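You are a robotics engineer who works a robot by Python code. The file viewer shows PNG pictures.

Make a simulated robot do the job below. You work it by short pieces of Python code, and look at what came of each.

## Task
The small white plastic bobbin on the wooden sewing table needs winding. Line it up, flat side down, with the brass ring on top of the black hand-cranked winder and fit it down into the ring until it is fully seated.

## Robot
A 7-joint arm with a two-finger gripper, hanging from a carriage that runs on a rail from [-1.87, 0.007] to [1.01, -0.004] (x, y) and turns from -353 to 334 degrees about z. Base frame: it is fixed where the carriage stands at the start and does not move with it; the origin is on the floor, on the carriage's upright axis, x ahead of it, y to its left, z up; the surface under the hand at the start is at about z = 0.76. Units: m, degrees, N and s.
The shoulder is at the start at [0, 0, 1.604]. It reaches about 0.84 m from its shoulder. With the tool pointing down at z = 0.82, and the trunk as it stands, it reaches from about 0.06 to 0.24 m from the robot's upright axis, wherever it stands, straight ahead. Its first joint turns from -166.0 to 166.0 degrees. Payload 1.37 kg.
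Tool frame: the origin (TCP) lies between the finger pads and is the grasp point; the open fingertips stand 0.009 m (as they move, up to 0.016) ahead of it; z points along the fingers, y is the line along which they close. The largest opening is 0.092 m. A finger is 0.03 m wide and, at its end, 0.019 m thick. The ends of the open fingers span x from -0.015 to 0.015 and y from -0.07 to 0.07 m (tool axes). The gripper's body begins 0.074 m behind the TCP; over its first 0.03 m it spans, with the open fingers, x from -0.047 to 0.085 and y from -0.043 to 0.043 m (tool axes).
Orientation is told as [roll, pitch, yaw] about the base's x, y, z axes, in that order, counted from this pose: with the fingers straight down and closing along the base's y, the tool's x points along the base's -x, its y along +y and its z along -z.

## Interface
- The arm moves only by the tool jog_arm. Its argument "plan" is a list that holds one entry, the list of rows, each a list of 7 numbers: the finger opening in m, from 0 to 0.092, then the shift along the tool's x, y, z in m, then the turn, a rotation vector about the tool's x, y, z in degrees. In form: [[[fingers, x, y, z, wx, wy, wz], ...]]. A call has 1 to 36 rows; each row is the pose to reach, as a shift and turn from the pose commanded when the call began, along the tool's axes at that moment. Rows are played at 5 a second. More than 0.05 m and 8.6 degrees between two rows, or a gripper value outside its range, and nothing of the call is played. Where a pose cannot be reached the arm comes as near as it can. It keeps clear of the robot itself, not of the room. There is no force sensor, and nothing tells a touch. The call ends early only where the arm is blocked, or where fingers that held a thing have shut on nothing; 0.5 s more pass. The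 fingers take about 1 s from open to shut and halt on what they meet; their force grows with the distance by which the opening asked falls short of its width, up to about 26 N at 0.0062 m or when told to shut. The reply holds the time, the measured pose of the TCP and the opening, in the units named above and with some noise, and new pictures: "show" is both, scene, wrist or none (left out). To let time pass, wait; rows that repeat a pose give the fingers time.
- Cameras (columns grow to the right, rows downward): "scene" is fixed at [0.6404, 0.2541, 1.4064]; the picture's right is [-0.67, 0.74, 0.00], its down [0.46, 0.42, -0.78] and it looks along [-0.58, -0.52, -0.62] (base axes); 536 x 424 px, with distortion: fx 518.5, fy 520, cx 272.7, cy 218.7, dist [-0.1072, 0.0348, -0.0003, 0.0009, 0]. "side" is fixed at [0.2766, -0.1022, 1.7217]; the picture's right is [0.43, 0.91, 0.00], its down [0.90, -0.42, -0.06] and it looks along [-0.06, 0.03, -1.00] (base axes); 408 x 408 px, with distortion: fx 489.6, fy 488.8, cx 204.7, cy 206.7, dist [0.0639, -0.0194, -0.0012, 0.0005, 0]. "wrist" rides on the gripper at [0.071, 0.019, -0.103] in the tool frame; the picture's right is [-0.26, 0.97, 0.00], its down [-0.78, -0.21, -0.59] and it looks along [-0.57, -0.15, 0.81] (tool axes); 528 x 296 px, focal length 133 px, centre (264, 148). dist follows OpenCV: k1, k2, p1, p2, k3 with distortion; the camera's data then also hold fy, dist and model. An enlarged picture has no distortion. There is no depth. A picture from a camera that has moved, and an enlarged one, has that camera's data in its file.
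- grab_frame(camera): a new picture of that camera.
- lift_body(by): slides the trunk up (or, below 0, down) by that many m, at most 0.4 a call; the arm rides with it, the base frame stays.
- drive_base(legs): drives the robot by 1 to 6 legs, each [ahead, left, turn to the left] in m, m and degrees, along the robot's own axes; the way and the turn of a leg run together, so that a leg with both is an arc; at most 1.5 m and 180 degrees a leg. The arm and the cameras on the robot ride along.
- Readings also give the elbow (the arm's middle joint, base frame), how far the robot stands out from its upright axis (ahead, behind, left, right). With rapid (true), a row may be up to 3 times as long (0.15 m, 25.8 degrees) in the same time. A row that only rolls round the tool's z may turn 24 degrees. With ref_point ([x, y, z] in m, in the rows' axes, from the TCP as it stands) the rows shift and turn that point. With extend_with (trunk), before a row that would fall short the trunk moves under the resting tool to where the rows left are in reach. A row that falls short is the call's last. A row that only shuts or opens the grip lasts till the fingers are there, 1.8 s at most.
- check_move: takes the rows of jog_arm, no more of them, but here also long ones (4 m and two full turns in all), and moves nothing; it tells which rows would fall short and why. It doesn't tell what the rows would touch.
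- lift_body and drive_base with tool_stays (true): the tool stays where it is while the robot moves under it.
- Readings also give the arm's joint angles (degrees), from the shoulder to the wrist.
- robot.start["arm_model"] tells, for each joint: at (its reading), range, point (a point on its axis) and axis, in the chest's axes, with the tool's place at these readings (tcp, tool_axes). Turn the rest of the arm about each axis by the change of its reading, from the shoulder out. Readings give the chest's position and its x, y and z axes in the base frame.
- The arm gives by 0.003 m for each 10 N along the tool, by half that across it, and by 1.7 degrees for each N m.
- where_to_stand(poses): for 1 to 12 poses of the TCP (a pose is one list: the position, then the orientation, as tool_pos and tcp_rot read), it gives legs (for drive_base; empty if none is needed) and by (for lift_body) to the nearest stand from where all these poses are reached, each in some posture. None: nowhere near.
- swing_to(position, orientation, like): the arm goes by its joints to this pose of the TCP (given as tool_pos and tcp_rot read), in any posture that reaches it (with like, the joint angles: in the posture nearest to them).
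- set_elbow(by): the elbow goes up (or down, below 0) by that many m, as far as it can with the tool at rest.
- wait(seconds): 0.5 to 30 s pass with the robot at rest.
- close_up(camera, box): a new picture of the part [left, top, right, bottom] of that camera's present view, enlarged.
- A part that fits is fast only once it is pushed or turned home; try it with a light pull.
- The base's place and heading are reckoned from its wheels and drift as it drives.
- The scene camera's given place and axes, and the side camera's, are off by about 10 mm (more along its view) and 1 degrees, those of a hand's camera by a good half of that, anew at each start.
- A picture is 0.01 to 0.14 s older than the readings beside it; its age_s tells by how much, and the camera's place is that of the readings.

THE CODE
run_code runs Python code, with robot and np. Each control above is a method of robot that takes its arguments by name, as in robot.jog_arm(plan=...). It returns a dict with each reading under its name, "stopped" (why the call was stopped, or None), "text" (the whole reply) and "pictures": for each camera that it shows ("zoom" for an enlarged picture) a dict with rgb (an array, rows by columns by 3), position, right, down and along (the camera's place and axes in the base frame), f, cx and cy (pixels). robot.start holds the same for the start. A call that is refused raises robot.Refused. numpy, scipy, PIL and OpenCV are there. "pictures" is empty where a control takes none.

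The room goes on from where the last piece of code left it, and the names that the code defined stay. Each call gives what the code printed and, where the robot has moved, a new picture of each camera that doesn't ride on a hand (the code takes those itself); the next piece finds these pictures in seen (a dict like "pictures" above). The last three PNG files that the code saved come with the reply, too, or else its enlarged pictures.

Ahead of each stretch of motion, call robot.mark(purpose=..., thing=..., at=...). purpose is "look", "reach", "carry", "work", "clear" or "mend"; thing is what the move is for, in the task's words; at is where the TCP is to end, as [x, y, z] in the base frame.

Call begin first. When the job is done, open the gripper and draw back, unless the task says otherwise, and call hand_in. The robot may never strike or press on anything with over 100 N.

Request:
begin()

```text
The code runs in /workdir/runs/start0.
time_s: 0.0
tool_pos: [0.1457, -0.3434, 1.0653]
tcp_rot: [0.0, 0.0, 0.0]
grip_width: 0.0916
joint angles: [57.7, 0.3, 15.0, 77.6, 0.0, -92.9, -57.7]
elbow: [0.0411, -0.0623, 1.3059]
trunk travel left (down, up): [-0.643, 0.017]
robot x, y, heading: [0.0007, -0.0027, -0.1]
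stands out: [0.316, 0.094, 0.094, 0.415]
chest position: [0.0001, 0.0002, 1.6053]
chest axes: [[1.0, 0.0, 0.0], [0.0, 1.0, 0.0], [0.0, 0.0, 1.0]]
at 0 s; pictures: scene, side
```

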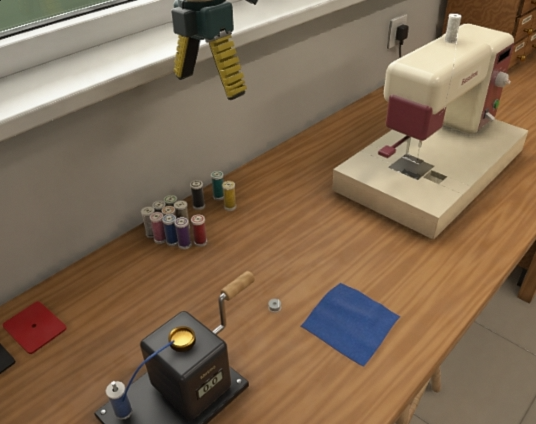

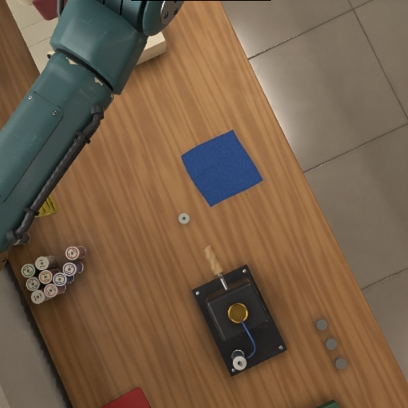

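```python
from PIL import Image
print(robot.start['text'])
print(robot.start['arm_model'])
print({k:(v if k!='pictures' else list(v)) for k,v in robot.start.items() if k not in('arm_model','text')})
def save(p,n): Image.fromarray(p['rgb']).save(n)
r=robot.close_up(camera='scene',box=[245,275,305,335]); print(r['text']); zb1=r['pictures']['zoom']; save(zb1,'a.png'); print({k:v for k,v in zb1.items() if k!='rgb'}, zb1['rgb'].shape)
r=robot.close_up(camera='scene',box=[146,305,216,375]); zr1=r['pictures']['zoom']; save(zr1,'b.png')
r=robot.close_up(camera='side',box=[154,188,214,248]); zb2=r['pictures']['zoom']; save(zb2,'c.png')
```

```text
time_s: 0.0
tool_pos: [0.1457, -0.3434, 1.0653]
tcp_rot: [0.0, 0.0, 0.0]
grip_width: 0.0916
joint angles: [57.7, 0.3, 15.0, 77.6, 0.0, -92.9, -57.7]
elbow: [0.0411, -0.0623, 1.3059]
trunk travel left (down, up): [-0.643, 0.017]
robot x, y, heading: [0.0007, -0.0027, -0.1]
stands out: [0.316, 0.094, 0.094, 0.415]
chest position: [0.0001, 0.0002, 1.6053]
chest axes: [[1.0, 0.0, 0.0], [0.0, 1.0, 0.0], [0.0, 0.0, 1.0]]
{'at': [57.73, 0.33, 15.03, 77.57, -0.01, -92.93, -57.73], 'range': [[-164.0, 164.0], [-66.0, 124.0], [-26.0, 95.0], [2.0, 147.0], [-164.0, 164.0], [-115.0, 115.0], [-172.0, 172.0]], 'point': [[0.0, 0.0, 0.0983], [0.0, 0.0, 0.0], [0.0005, -0.0008, -0.1559], [0.0406, -0.0643, -0.2969], [0.0912, -0.1445, -0.3271], [0.1457, -0.344, -0.317], [0.1457, -0.344, -0.387]], 'axis': [[0.0, 0.0, -1.0], [-0.8456, -0.5339, 0.0], [-0.8456, -0.5339, 0.0], [-0.8456, -0.5339, 0.0], [0.5332, -0.8445, 0.051], [-0.8456, -0.5339, 0.0001], [-0.0001, 0.0, -1.0]], 'slides': [False, False, False, False, False, False, False], 'tcp': [0.1457, -0.344, -0.54], 'tool_axes': [[-1.0, 0.0, 0.0001], [0.0, 1.0, 0.0], [-0.0001, 0.0, -1.0]]}
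{'stopped': None, 'time_s': 0.0, 'tool_pos': [0.1457, -0.3434, 1.0653], 'tcp_rot': [0.0, 0.0, 0.0], 'grip_width': 0.0916, 'joint angles': [57.7, 0.3, 15.0, 77.6, 0.0, -92.9, -57.7], 'elbow': [0.0411, -0.0623, 1.3059], 'trunk travel left (down, up)': [-0.643, 0.017], 'robot x, y, heading': [0.0007, -0.0027, -0.1], 'stands out': [0.316, 0.094, 0.094, 0.415], 'chest position': [0.0001, 0.0002, 1.6053], 'chest axes': [[1.0, 0.0, 0.0], [0.0, 1.0, 0.0], [0.0, 0.0, 1.0]], 'pictures': ['scene', 'wrist', 'side']}
6.97 times; it has an f, cx and cy of its own
{'position': array([0.6404, 0.2541, 1.4064]), 'right': array([-0.6713,  0.7412,  0.    ]), 'down': array([ 0.4632,  0.4196, -0.7806]), 'along': array([-0.5786, -0.5241, -0.625 ]), 'f': 3611.6, 'cx': 251.9, 'cy': -391.7, 'age_s': 0.075} (421, 536, 3)
at 0 s; pictures: a.png, b.png, c.png
```

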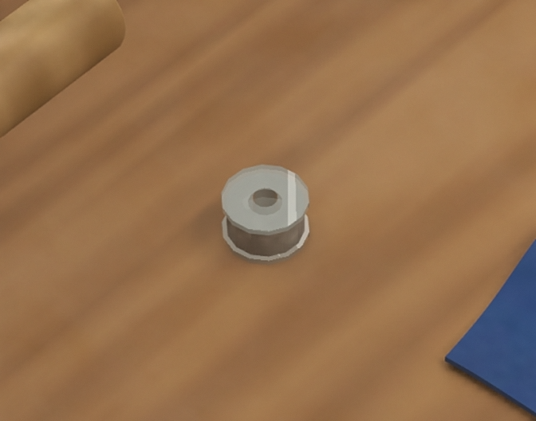

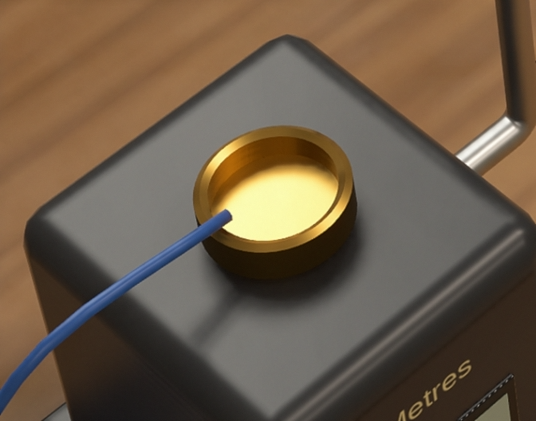

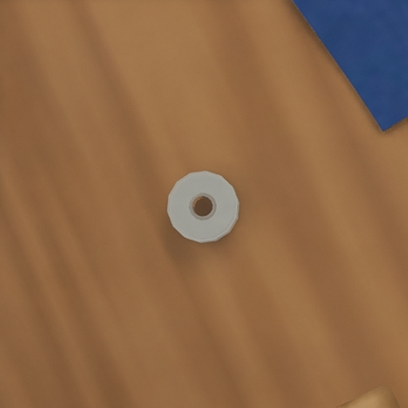

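```python
r=robot.close_up(camera='side',box=[207,283,267,343]); zr2=r['pictures']['zoom']; save(zr2,'a.png')
r=robot.close_up(camera='side',box=[170,230,320,380]); zw2=r['pictures']['zoom']; save(zw2,'b.png')
w0=robot.start['pictures']['wrist']; Image.fromarray(w0['rgb']).resize((1056,592),Image.BICUBIC).save('c.png')
for p in (zb1,zr1,zb2,zr2,w0): print({k:v for k,v in p.items() if k!='rgb'})
```

```text
{'position': array([0.6404, 0.2541, 1.4064]), 'right': array([-0.6713,  0.7412,  0.    ]), 'down': array([ 0.4632,  0.4196, -0.7806]), 'along': array([-0.5786, -0.5241, -0.625 ]), 'f': 3611.6, 'cx': 251.9, 'cy': -391.7, 'age_s': 0.075}
{'position': array([0.6404, 0.2541, 1.4064]), 'right': array([-0.6713,  0.7412,  0.    ]), 'down': array([ 0.4632,  0.4196, -0.7806]), 'along': array([-0.5786, -0.5241, -0.625 ]), 'f': 3030.6, 'cx': 811.2, 'cy': -505.2, 'age_s': 0.075}
{'position': array([ 0.2766, -0.1022,  1.7217]), 'right': array([0.4254, 0.905 , 0.    ]), 'down': array([ 0.9032, -0.4245, -0.0635]), 'along': array([-0.0574,  0.027 , -0.998 ]), 'f': 3323.8, 'cx': 344.2, 'cy': 127.2, 'age_s': 0.057}
{'position': array([ 0.2766, -0.1022,  1.7217]), 'right': array([0.4254, 0.905 , 0.    ]), 'down': array([ 0.9032, -0.4245, -0.0635]), 'along': array([-0.0574,  0.027 , -0.998 ]), 'f': 3332.6, 'cx': -15.3, 'cy': -518.6, 'age_s': 0.057}
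{'position': array([ 0.0748, -0.3256,  1.1673]), 'right': array([ 2.635e-01,  9.647e-01, -8.000e-04]), 'down': array([ 0.7797, -0.2125,  0.589 ]), 'along': array([ 0.568 , -0.1558, -0.8081]), 'f': 132.8, 'cx': 264.0, 'cy': 148.0, 'age_s': 0.039}
at 0 s; pictures: a.png, b.png, c.png
```

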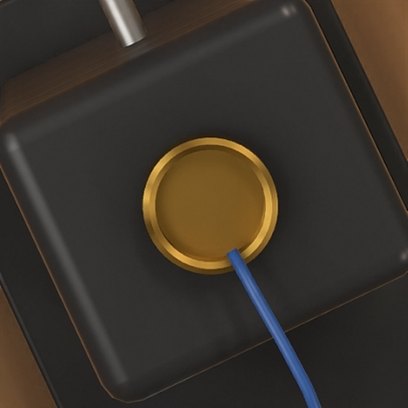

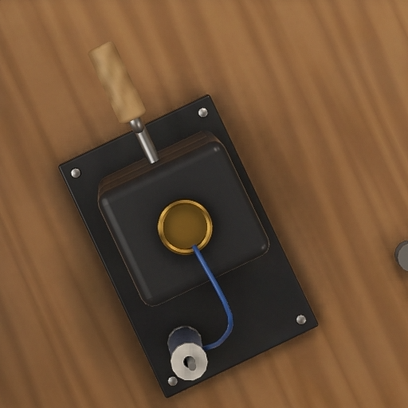

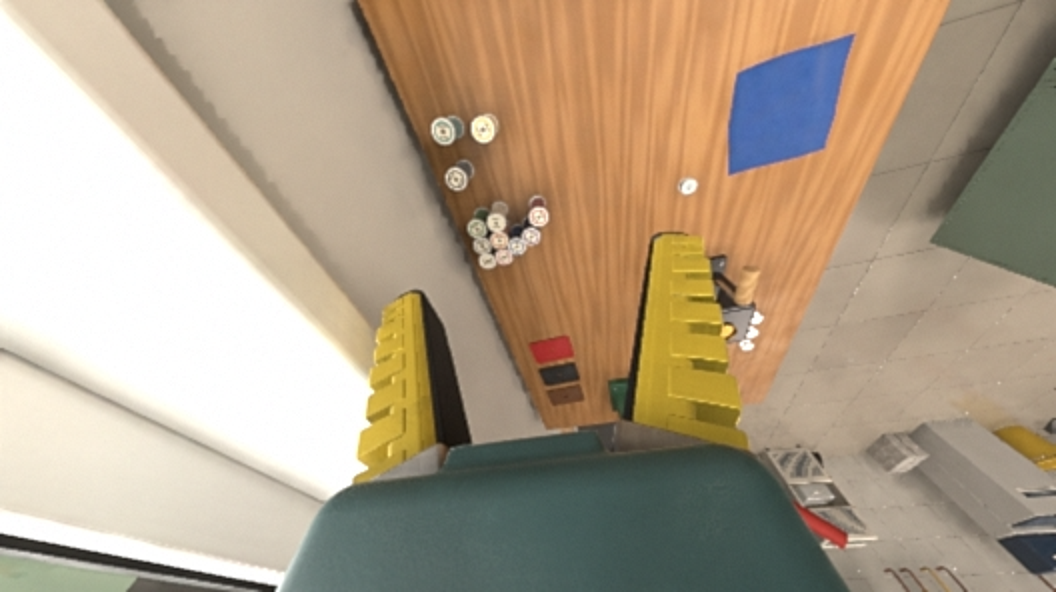

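```python
def ray(p,u,v):
    d=np.array(p['along'])+np.array(p['right'])*(u-p['cx'])/p['f']+np.array(p['down'])*(v-p['cy'])/p.get('fy',p['f'])
    return np.array(p['position'],float),d/np.linalg.norm(d)
def tri(rs):
    A=np.zeros((3,3));b=np.zeros(3)
    for o,d in rs:
        M=np.eye(3)-np.outer(d,d);A+=M;b+=M@o
    x=np.linalg.solve(A,b)
    return x,[np.linalg.norm(np.cross(x-o,d)) for o,d in rs]
def onz(r,z):
    o,d=r; return o+d*(z-o[2])/d[2]
def proj(p,X):
    q=np.array(X)-p['position']; z=q@p['along']
    return np.array([p['cx']+p['f']*(q@p['right'])/z,p['cy']+p['f']*(q@p['down'])/z])
np.set_printoptions(precision=4,suppress=True)
rb=[ray(zb1,265,198),ray(zb2,203,206),ray(w0,344,93)]
print(tri(rb[:2]),tri(rb),[onz(r,0.772) for r in rb])
rr=[ray(zr1,274,189),ray(zr2,210,205)]
print(tri(rr))
r=robot.close_up(camera='scene',box=[160,10,260,110]); zf1=r['pictures']['zoom']; save(zf1,'a.png')
print(proj(zf1,[0.1457,-0.3434,1.0653]),proj(zf1,[0.1457,-0.3434+.046,1.0563]),proj(zf1,[0.1457,-0.3434-.046,1.0563]))
r=robot.close_up(camera='wrist',box=[170,100,390,230]); zf3=r['pictures']['zoom']; save(zf3,'b.png'); print(zf3['rgb'].shape)
r=robot.close_up(camera='wrist',box=[300,68,388,118]); zb3=r['pictures']['zoom']; save(zb3,'c.png')
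```

```text
(array([ 0.2247, -0.121 ,  0.7855]), [np.float64(0.001887054842700824), np.float64(0.0018870548427008347)]) (array([ 0.2231, -0.1268,  0.775 ]), [np.float64(0.006152509077712704), np.float64(0.004830170955214783), np.float64(0.007398443800013861)]) [array([ 0.2143, -0.1277,  0.772 ]), array([ 0.2252, -0.1226,  0.772 ]), array([ 0.2265, -0.1328,  0.772 ])]
(array([ 0.4138, -0.1052,  0.8906]), [np.float64(0.00043161608820873053), np.float64(0.00043161608820868337)])
[240.9964 309.8924] [324.6501 366.7693] [165.962  298.7518]
(296, 528, 3)
at 0 s; pictures: a.png, b.png, c.png
```

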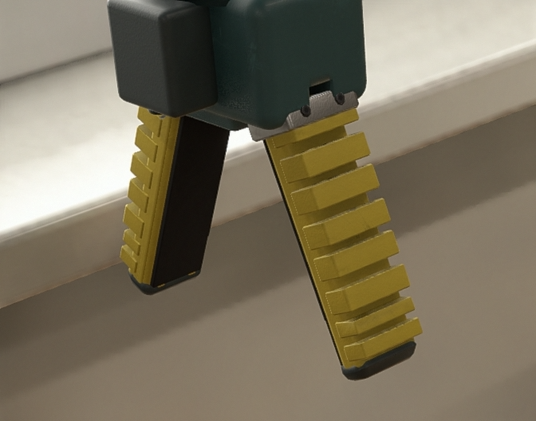

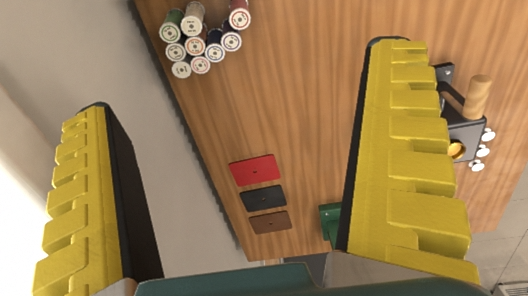

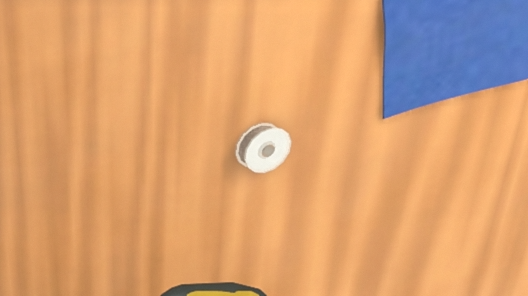

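```python
r=robot.close_up(camera='scene',box=[130,255,290,385]); zw1=r['pictures']['zoom']; save(zw1,'a.png')
print('thread end',tri([ray(zr1,229,215),ray(zr2,233,253)]))
print(robot.where_to_stand(poses=[[0.224,-0.127,0.775,0,0,0],[0.224,-0.127,0.95,0,0,0],[0.414,-0.108,0.88,0,0,0],[0.414,-0.108,0.96,0,0,0]]))
from scipy.spatial.transform import Rotation as Rot
R0=np.diag([-1.,1,-1])
def Rtool(rpy): return Rot.from_euler('xyz',rpy,degrees=True).as_matrix()@R0
d=np.array([0.215,-0.127,1.03])-np.array(robot.start['tool_pos'])
print(robot.check_move(plan=[[[0.05,*(R0.T@d),0,0,0]]])['text'])
r=robot.close_up(camera='scene',box=[150,0,260,87]); zf1b=r['pictures']['zoom']; save(zf1b,'b.png')
```

```text
thread end (array([ 0.4261, -0.1049,  0.8937]), [np.float64(0.0006598015283135214), np.float64(0.0006598015283134504)])
{'stopped': None, 'text': 'legs: []\nby: -0.3', 'legs': [], 'by': -0.3, 'pictures': {}}
every row is in reach
at 0 s; pictures: scene, side, a.png, b.png
```

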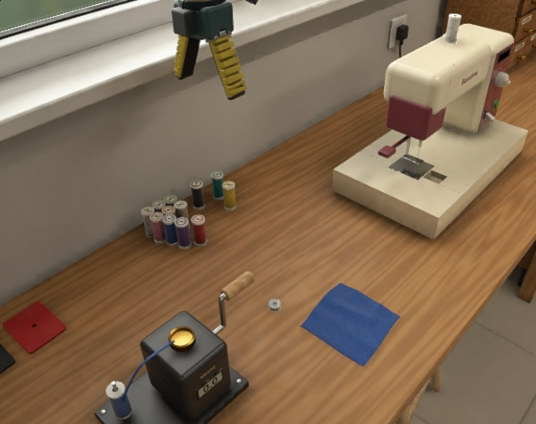

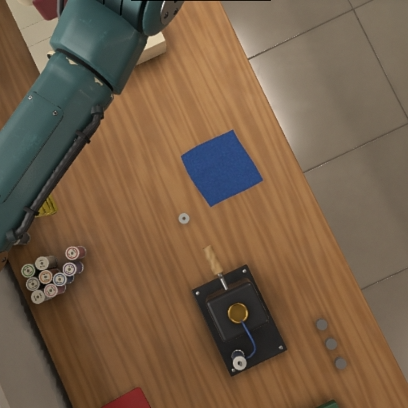

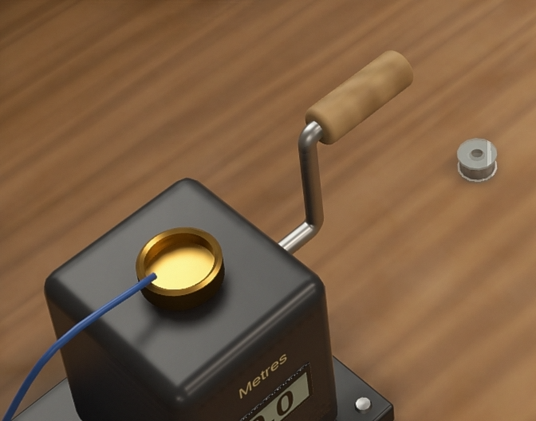

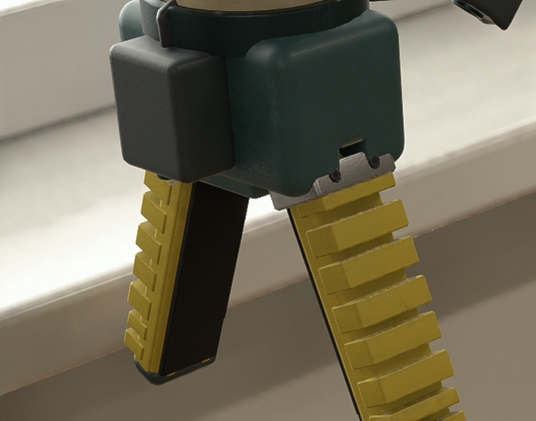

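```python
print('crank tip',tri([ray(zw1,400,66),ray(zw2,102,47)]))
print('crank elbow',tri([ray(zw1,311,131),ray(zw2,137,125)]))
print('ring', tri([ray(zw1,180,261),ray(zw2,186,226)]))
def smooth(n):
    t=np.arange(1,n+1)/n
    return t*t*(3-2*t)
cmd=np.array([0.1457,-0.3434,1.0653]); grip=0.092
log=[]
def go(target,g=None,n=None,show=None,**kw):
    global cmd,grip
    target=np.array(target,float); d=target-cmd
    if g is None: g=grip
    if n is None: n=max(2,int(np.ceil(np.linalg.norm(d)*1.5/0.04)))
    rows=[[float(grip+(g-grip)*s),*map(float,R0.T@(d*s)),0,0,0] for s in smooth(n)]
    if show: kw['show']=show
    r=robot.jog_arm(plan=[rows],**kw)
    cmd=target; grip=g
    print(r['text'], r['stopped'])
    return r
robot.mark(purpose='reach',thing='white plastic bobbin',at=[0.222,-0.127,0.78])
r=go([0.218,-0.127,1.0653],g=0.04,show='wrist')
w1=r['pictures']['wrist']; p1=r
Image.fromarray(w1['rgb']).resize((1056,592),Image.BICUBIC).save('c.png')
def cu(cam,X,ref,hw=44,hh=25):
    u,v=proj(ref,X)
    return robot.close_up(camera=cam,box=[int(round(u-hw)),int(round(v-hh)),int(round(u+hw)),int(round(v+hh))])['pictures']['zoom']
B=np.array([0.224,-0.128,0.772]); RG=np.array([0.414,-0.11,0.88])
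wb1=cu('wrist',B,w1); save(wb1,'a.png')
wr1=cu('wrist',RG,w1); save(wr1,'b.png')
```

```text
crank tip (array([ 0.2916, -0.1039,  0.9082]), [np.float64(0.0009849030870011227), np.float64(0.0009849030870011535)])
crank elbow (array([ 0.3431, -0.1047,  0.9084]), [np.float64(0.0010648103411118519), np.float64(0.0010648103411119926)])
ring (array([ 0.4137, -0.1045,  0.8913]), [np.float64(0.00016131485543229333), np.float64(0.00016131485543236944)])
time_s: 2.2
tool_pos: [0.2186, -0.1284, 1.0639]
tcp_rot: [-0.1, -0.1, 0.0]
grip_width: 0.0415
joint angles: [16.5, -25.0, 18.8, 99.7, -0.1, -93.3, -16.4]
elbow: [-0.0488, 0.013, 1.3051]
joints allow a turn about the tool's z of: [180.0, -150.0]
trunk travel left (down, up): [-0.643, 0.017]
robot x, y, heading: [0.0007, -0.0027, -0.1]
stands out: [0.316, 0.139, 0.094, 0.173]
chest position: [0.0001, 0.0002, 1.6053]
chest axes: [[1.0, 0.0, -0.0001], [0.0, 1.0, 0.0], [0.0001, 0.0, 1.0]] None
at 2 s; pictures: scene, side, c.png, a.png, b.png
```

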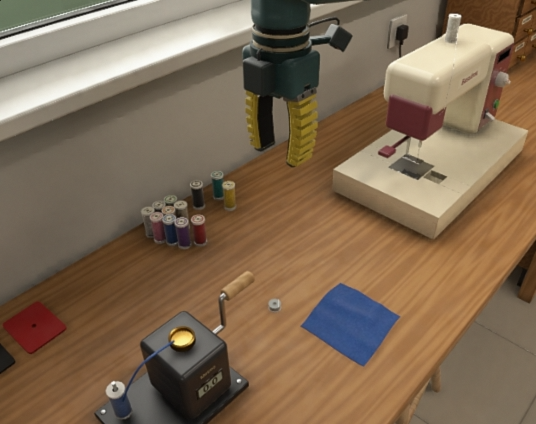

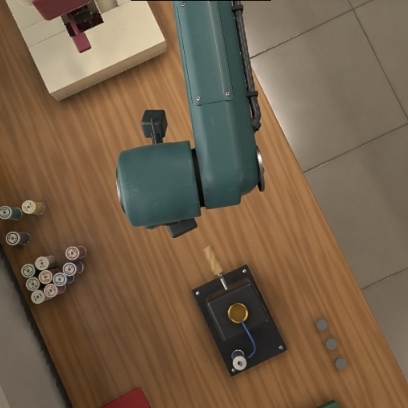

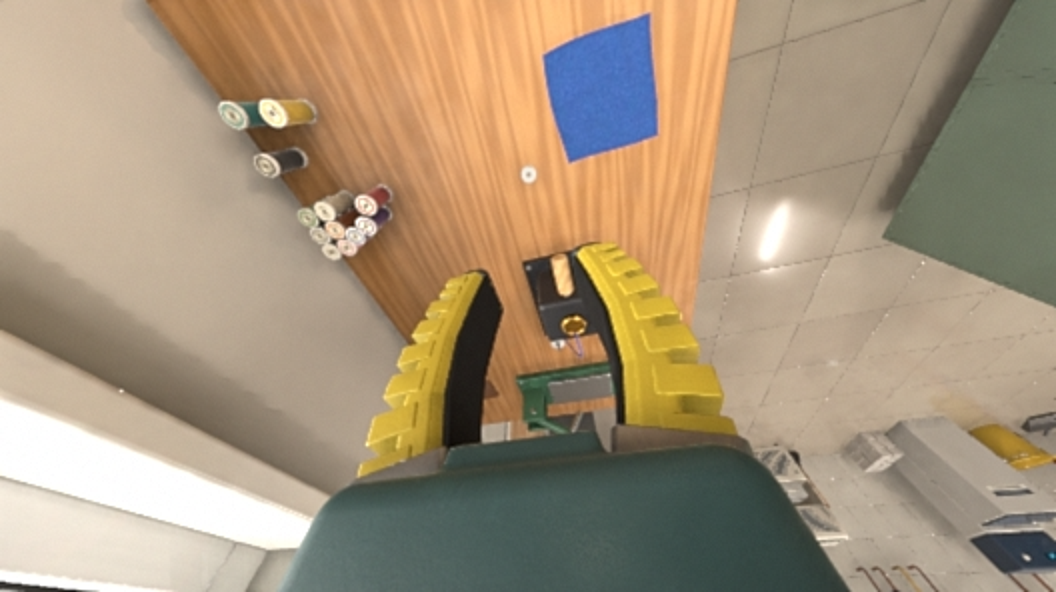

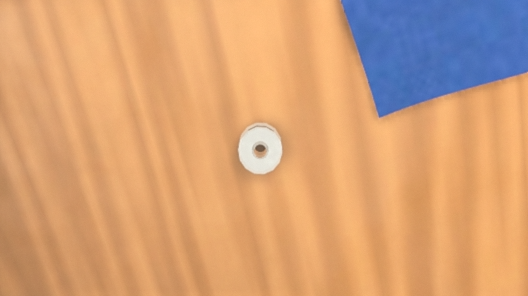

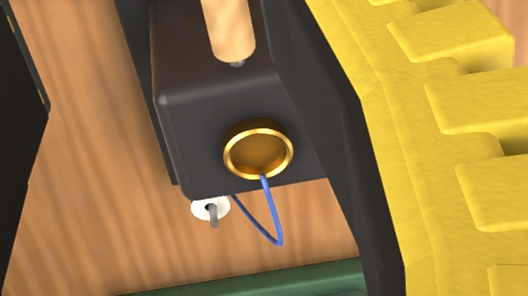

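```python
sf1=robot.close_up(camera='scene',box=[230,85,338,170])['pictures']['zoom']; save(sf1,'a.png')
sg1=robot.close_up(camera='scene',box=[220,0,370,118])['pictures']['zoom']; save(sg1,'b.png')
wf1=robot.close_up(camera='wrist',box=[222,112,310,162])['pictures']['zoom']; save(wf1,'c.png')
print(tri([ray(zb3,268,150),ray(wb1,260,150.5)]))
print(onz(ray(wr1,258,153),0.88))
```

```text
(array([ 0.2269, -0.1297,  0.7703]), [np.float64(0.001667754456315328), np.float64(0.001667754456315258)])
[ 0.4174 -0.1131  0.88  ]
at 2 s; pictures: a.png, b.png, c.png
```

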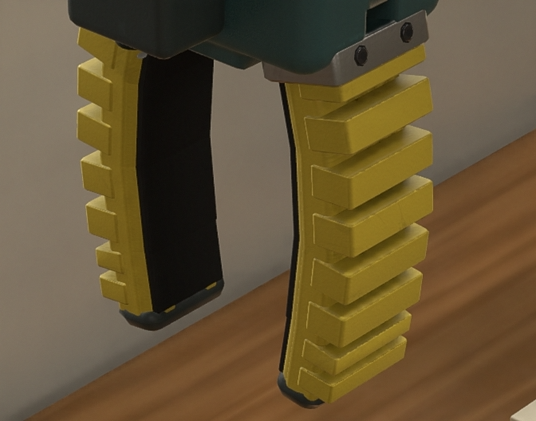

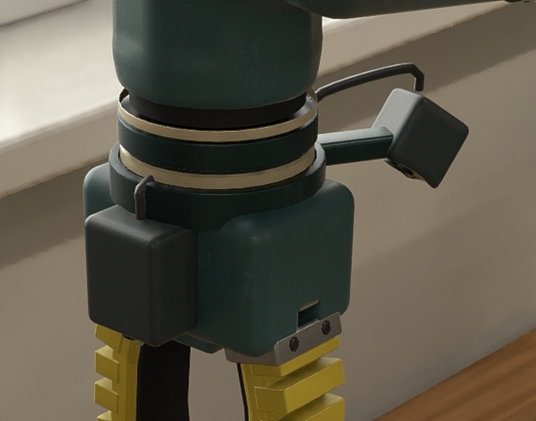

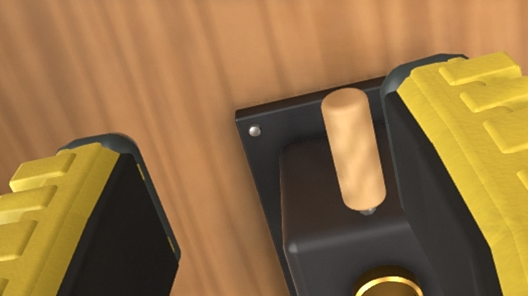

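```python
import cv2,time
CAM={'wrist':(528,296,132.8,264,148),'scene':(536,424,518.5,272.7,218.7),'side':(408,408,489.6,204.7,206.7)}
def mosaic(cam,box,zoom=6):
    W,H,f,cx,cy=CAM[cam]
    tw,th=int(W/zoom),int(H/zoom)
    l,t,r_,b=box
    nx=max(1,int(np.ceil((r_-l-8)/(tw-8)))); ny=max(1,int(np.ceil((b-t-6)/(th-6))))
    xs=np.linspace(l,max(l,r_-tw),nx).round().astype(int); ys=np.linspace(t,max(t,b-th),ny).round().astype(int)
    F=f*zoom; CX=(cx-l)*zoom; CY=(cy-t)*zoom
    OW,OH=int((r_-l)*zoom),int((b-t)*zoom)
    acc=np.zeros((OH,OW,3)); wt=np.zeros((OH,OW)); ps=[]
    for y in ys:
        for x in xs:
            p=robot.close_up(camera=cam,box=[int(x),int(y),int(min(W,x+tw)),int(min(H,y+th))])['pictures']['zoom']; ps.append(p)
            s=F/p['f']; M=np.array([[s,0,CX-s*p['cx']],[0,s,CY-s*p['cy']]])
            h,w=p['rgb'].shape[:2]
            wy=np.minimum(np.arange(h),np.arange(h)[::-1]); wx=np.minimum(np.arange(w),np.arange(w)[::-1])
            ww=np.minimum.outer(wy,wx).astype(np.float32)
            im=cv2.warpAffine(p['rgb'],M,(OW,OH),flags=cv2.INTER_CUBIC,borderMode=cv2.BORDER_REPLICATE).astype(float); m=cv2.warpAffine(ww,M,(OW,OH))
            acc+=im*m[...,None]; wt+=m
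    out={k:np.mean([p[k] for p in ps],0) for k in('position','right','down','along')}
    out.update(f=F,cx=CX,cy=CY,rgb=np.clip(acc/np.maximum(wt,1e-6)[...,None],0,255).astype(np.uint8),cam=cam,n=len(ps),sd=np.std([p['position'] for p in ps],0))
    return out
t=time.time()
MW1=mosaic('wrist',[100,0,360,200]); save(MW1,'a.png'); print(MW1['n'],MW1['position'],MW1['sd'],time.time()-t)
MS1=mosaic('scene',[80,160,410,424],4); save(MS1,'b.png')
MD1=mosaic('side',[0,110,360,400],4); save(MD1,'c.png'); print(time.time()-t)
```

```text
20 [ 0.1459 -0.1081  1.1661] [0. 0. 0.] 14.11492657661438
27.52293109893799
at 2 s; pictures: a.png, b.png, c.png
```

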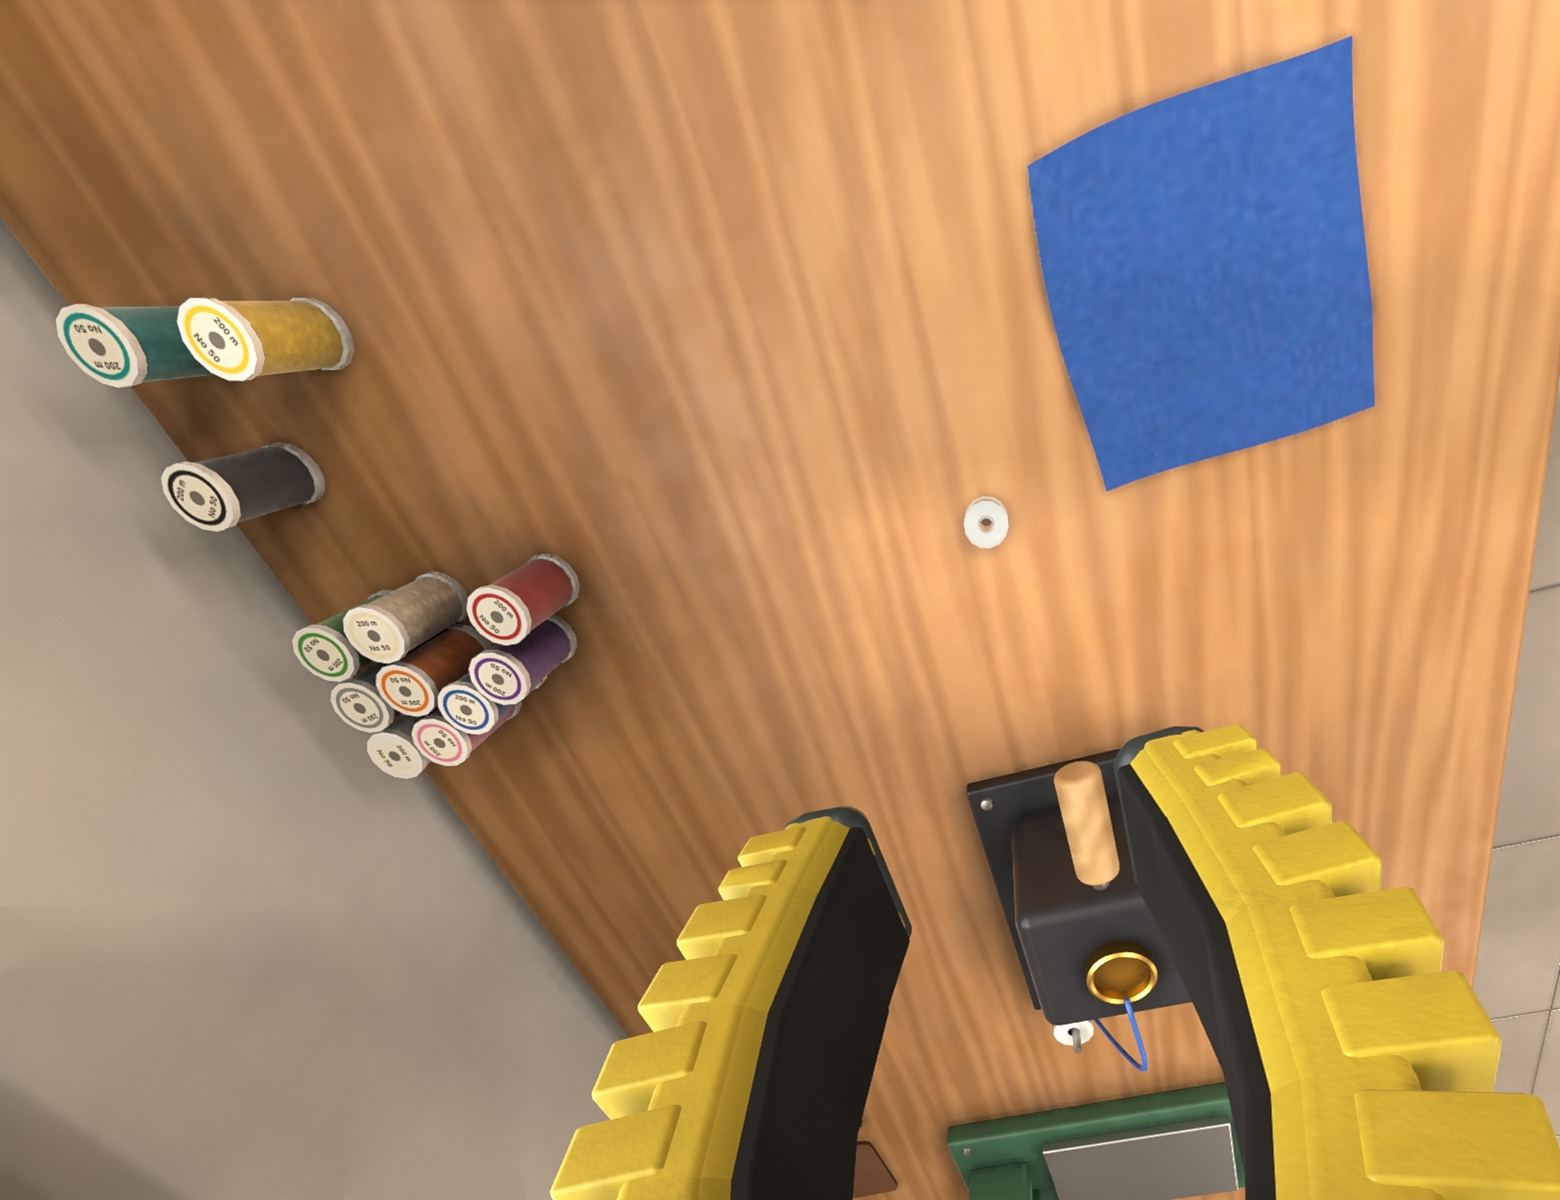

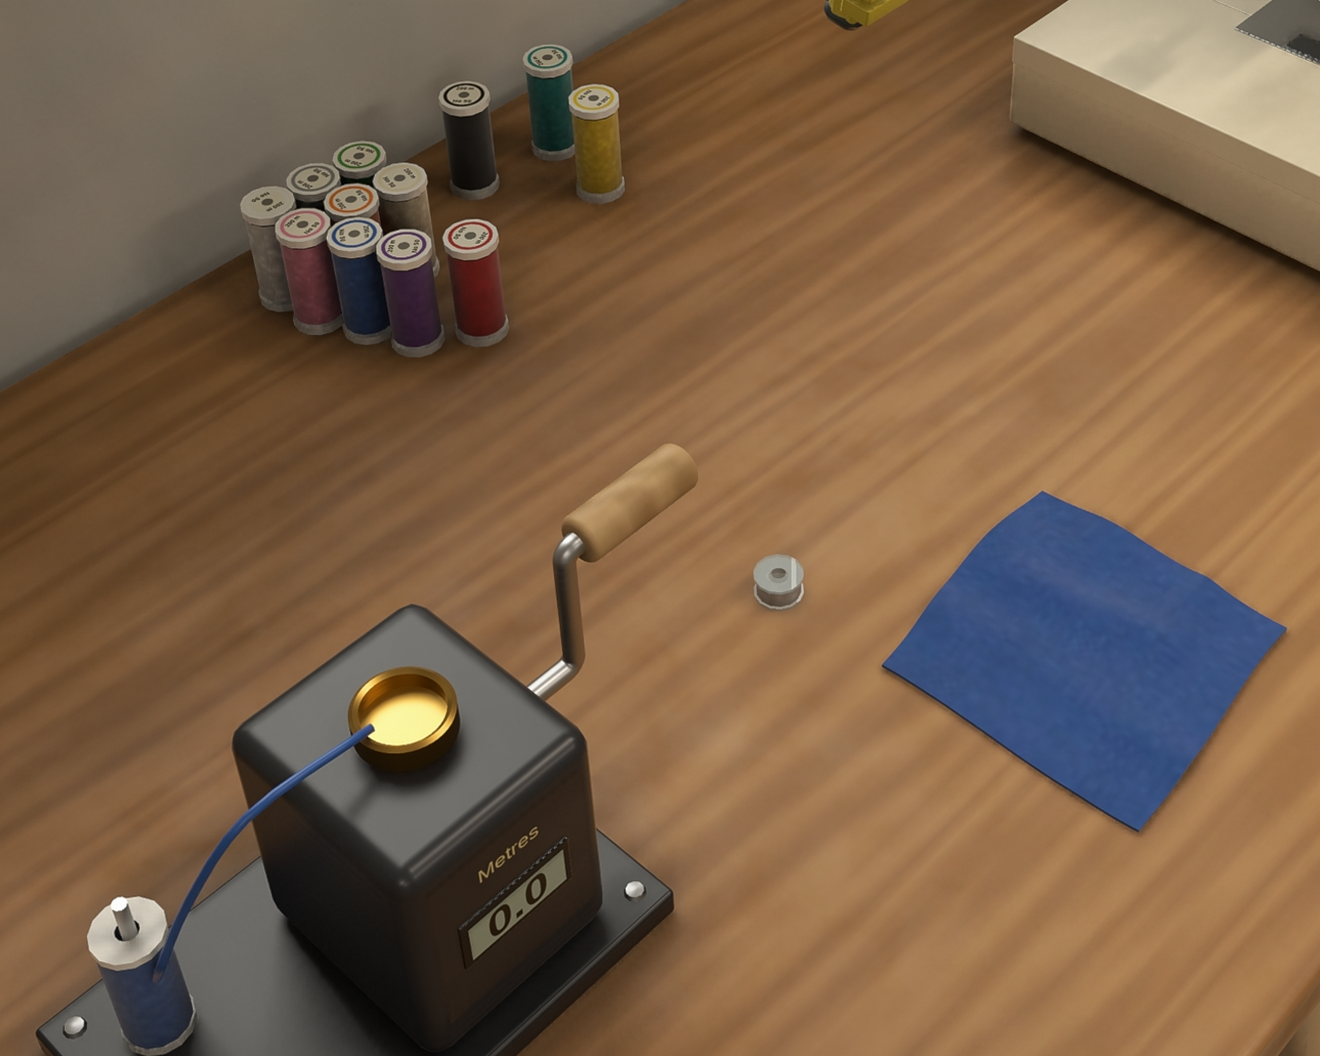

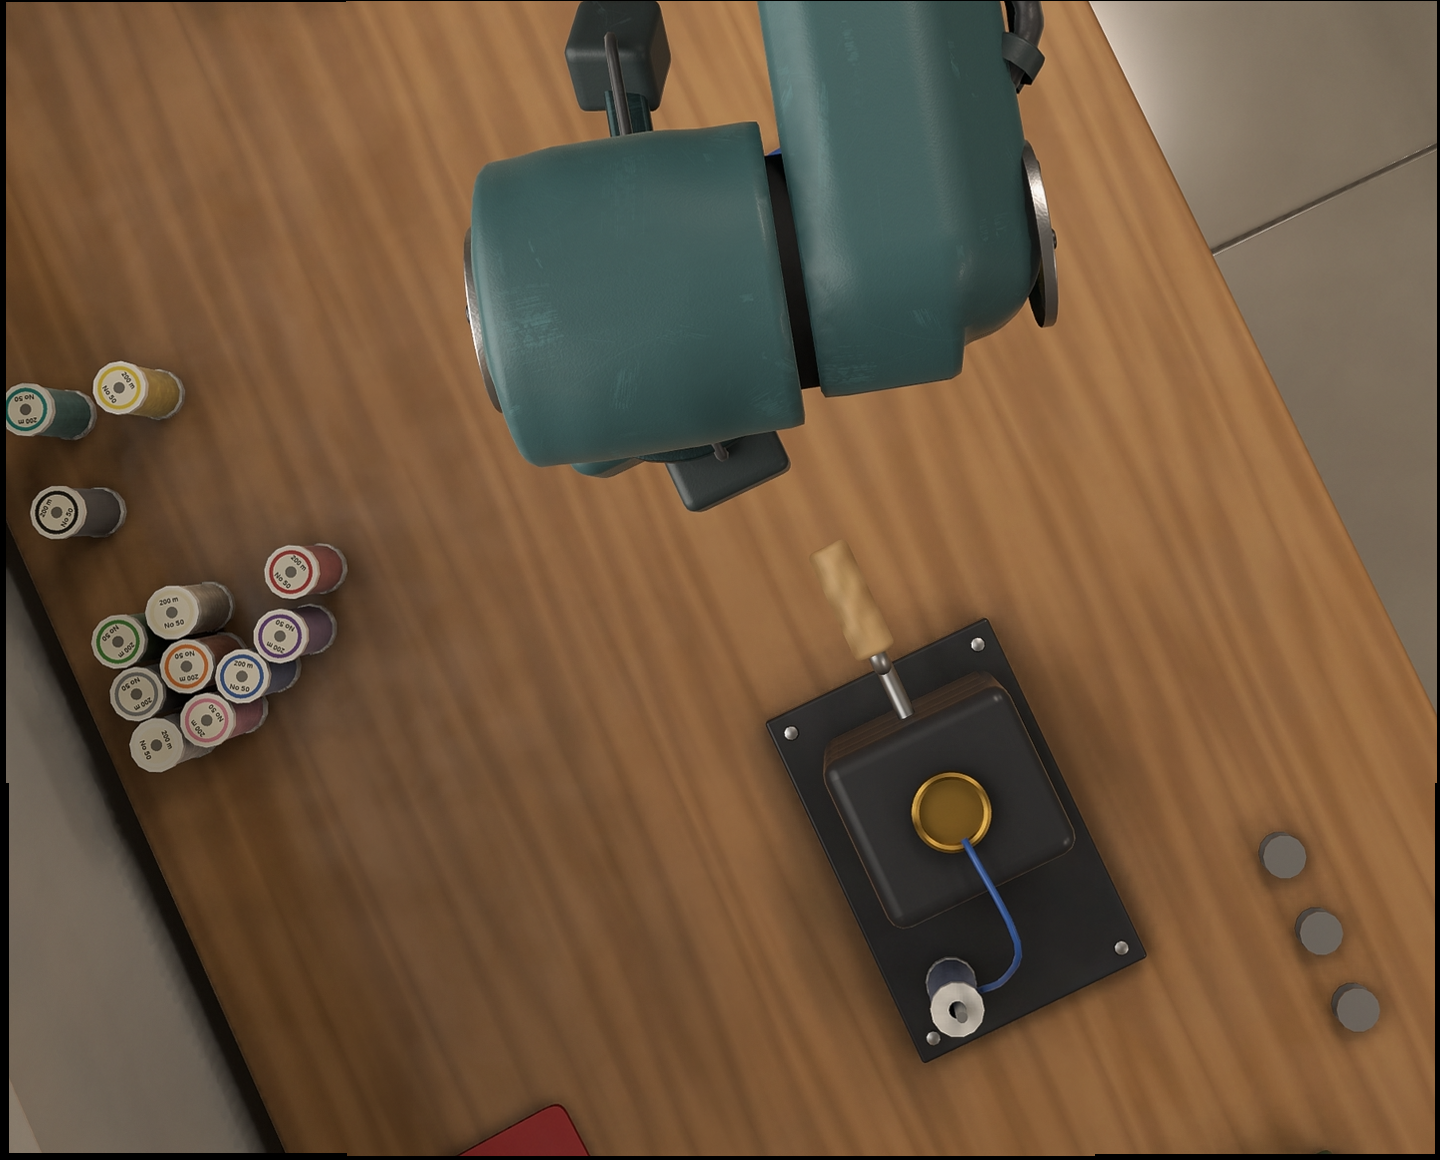

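```python
print(w1['position'],wb1['position'],MW1['position'])
r=robot.lift_body(by=-0.22); print(r['text'],r['stopped']); p2=r
cmd=cmd+np.array([0,0,-0.22])
g=robot.grab_frame(camera='wrist'); print(g['text']); w2=g['pictures']['wrist']; print(w2['position'])
MW2=mosaic('wrist',[30,0,430,220],4); save(MW2,'a.png'); print(MW2['position'])
MS2=mosaic('scene',[200,130,340,330],6); save(MS2,'b.png')
wb2=cu('wrist',B,w2); save(wb2,'c.png')
```

```text
[ 0.1459 -0.1081  1.1661] [ 0.1459 -0.1081  1.1661] [ 0.1459 -0.1081  1.1661]
time_s: 5.1
tool_pos: [0.2175, -0.1278, 0.8447]
tcp_rot: [0.0, -0.1, 0.0]
grip_width: 0.0415
joint angles: [16.7, -24.8, 18.3, 100.5, 0.1, -93.8, -16.6]
elbow: [-0.0476, 0.0137, 1.0844]
trunk travel left (down, up): [-0.423, 0.237]
robot x, y, heading: [0.0007, -0.0027, -0.1]
stands out: [0.316, 0.139, 0.094, 0.173]
chest position: [0.001, 0.0, 1.3829]
chest axes: [[1.0, 0.0, 0.0], [0.0, 1.0, 0.0], [0.0, 0.0, 1.0]] None
taken
[ 0.145  -0.1083  0.9473]
[ 0.145  -0.1083  0.9473]
at 5 s; pictures: scene, side, a.png, b.png, c.png
```

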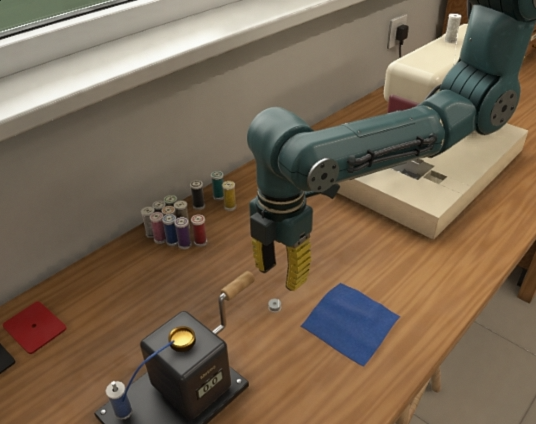

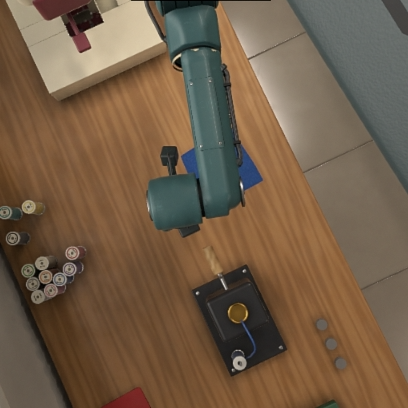

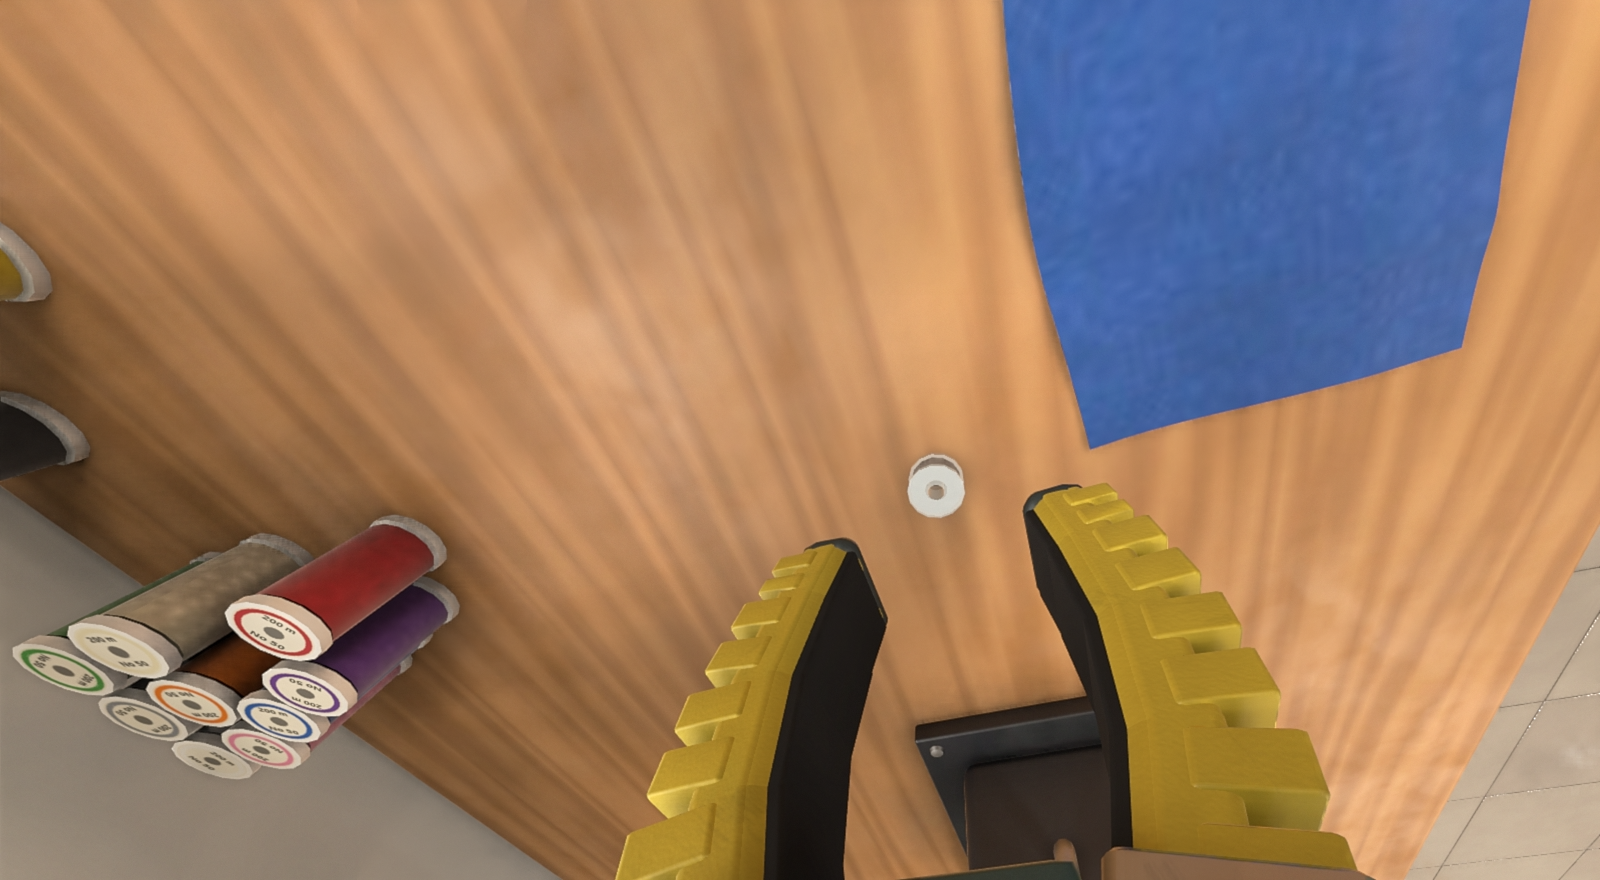

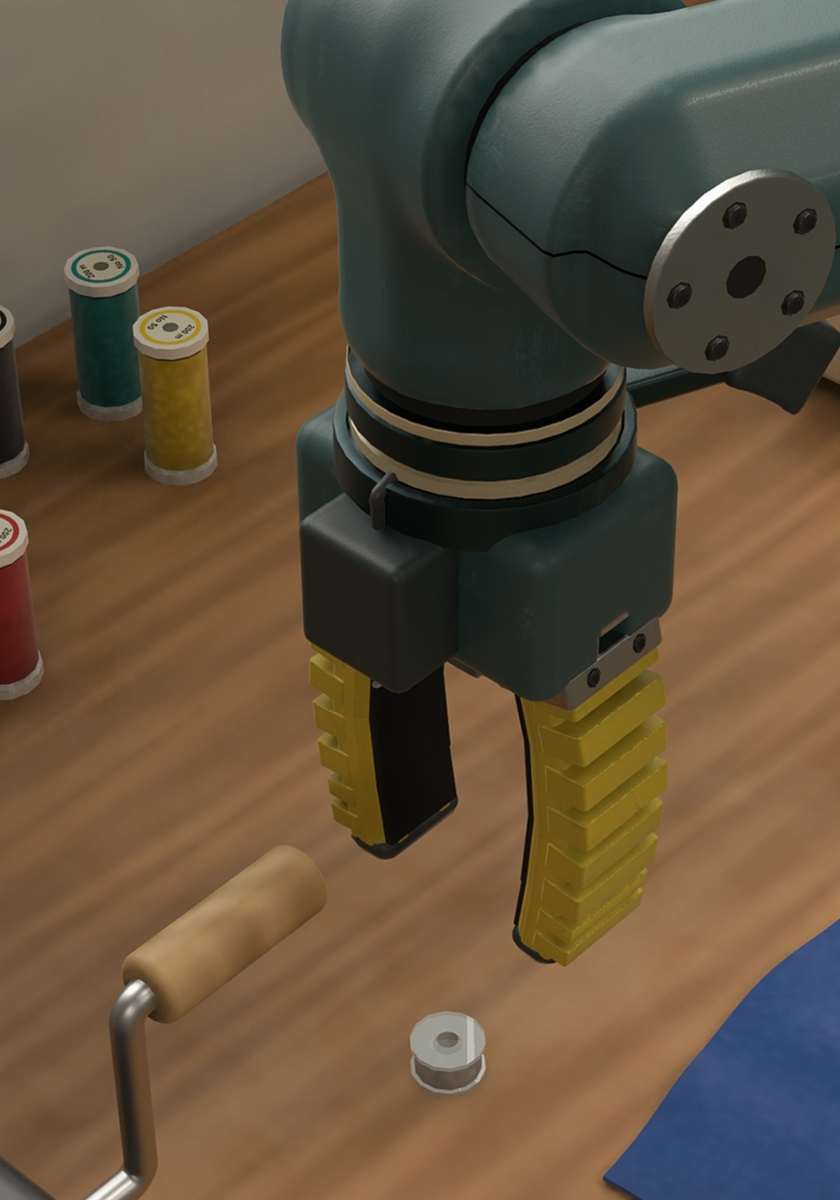

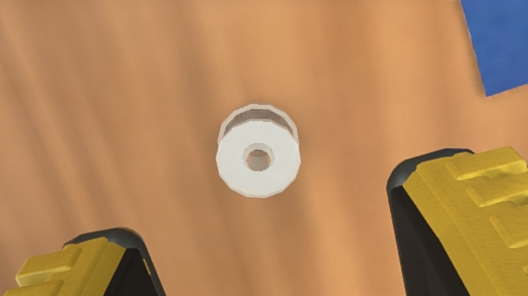

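```python
def crop(p,box,s,name=None):
    im=Image.fromarray(p['rgb']).crop(box).resize((int((box[2]-box[0])*s),int((box[3]-box[1])*s)),Image.BICUBIC)
    q=dict(p); q['rgb']=np.array(im); q['f']=p['f']*s; q['cx']=(p['cx']-box[0])*s; q['cy']=(p['cy']-box[1])*s
    if name: Image.fromarray((255*(q['rgb']/255.)**0.7).astype(np.uint8)).save(name)
    return q
cW1=crop(MW1,(760,700,1260,980),3,'a.png')
cS2=crop(MS2,(320,740,680,1110),3,'b.png')
MD2=mosaic('side',[140,140,260,290],6); save(MD2,'c.png')
```

```text
at 5 s; pictures: a.png, b.png, c.png
```

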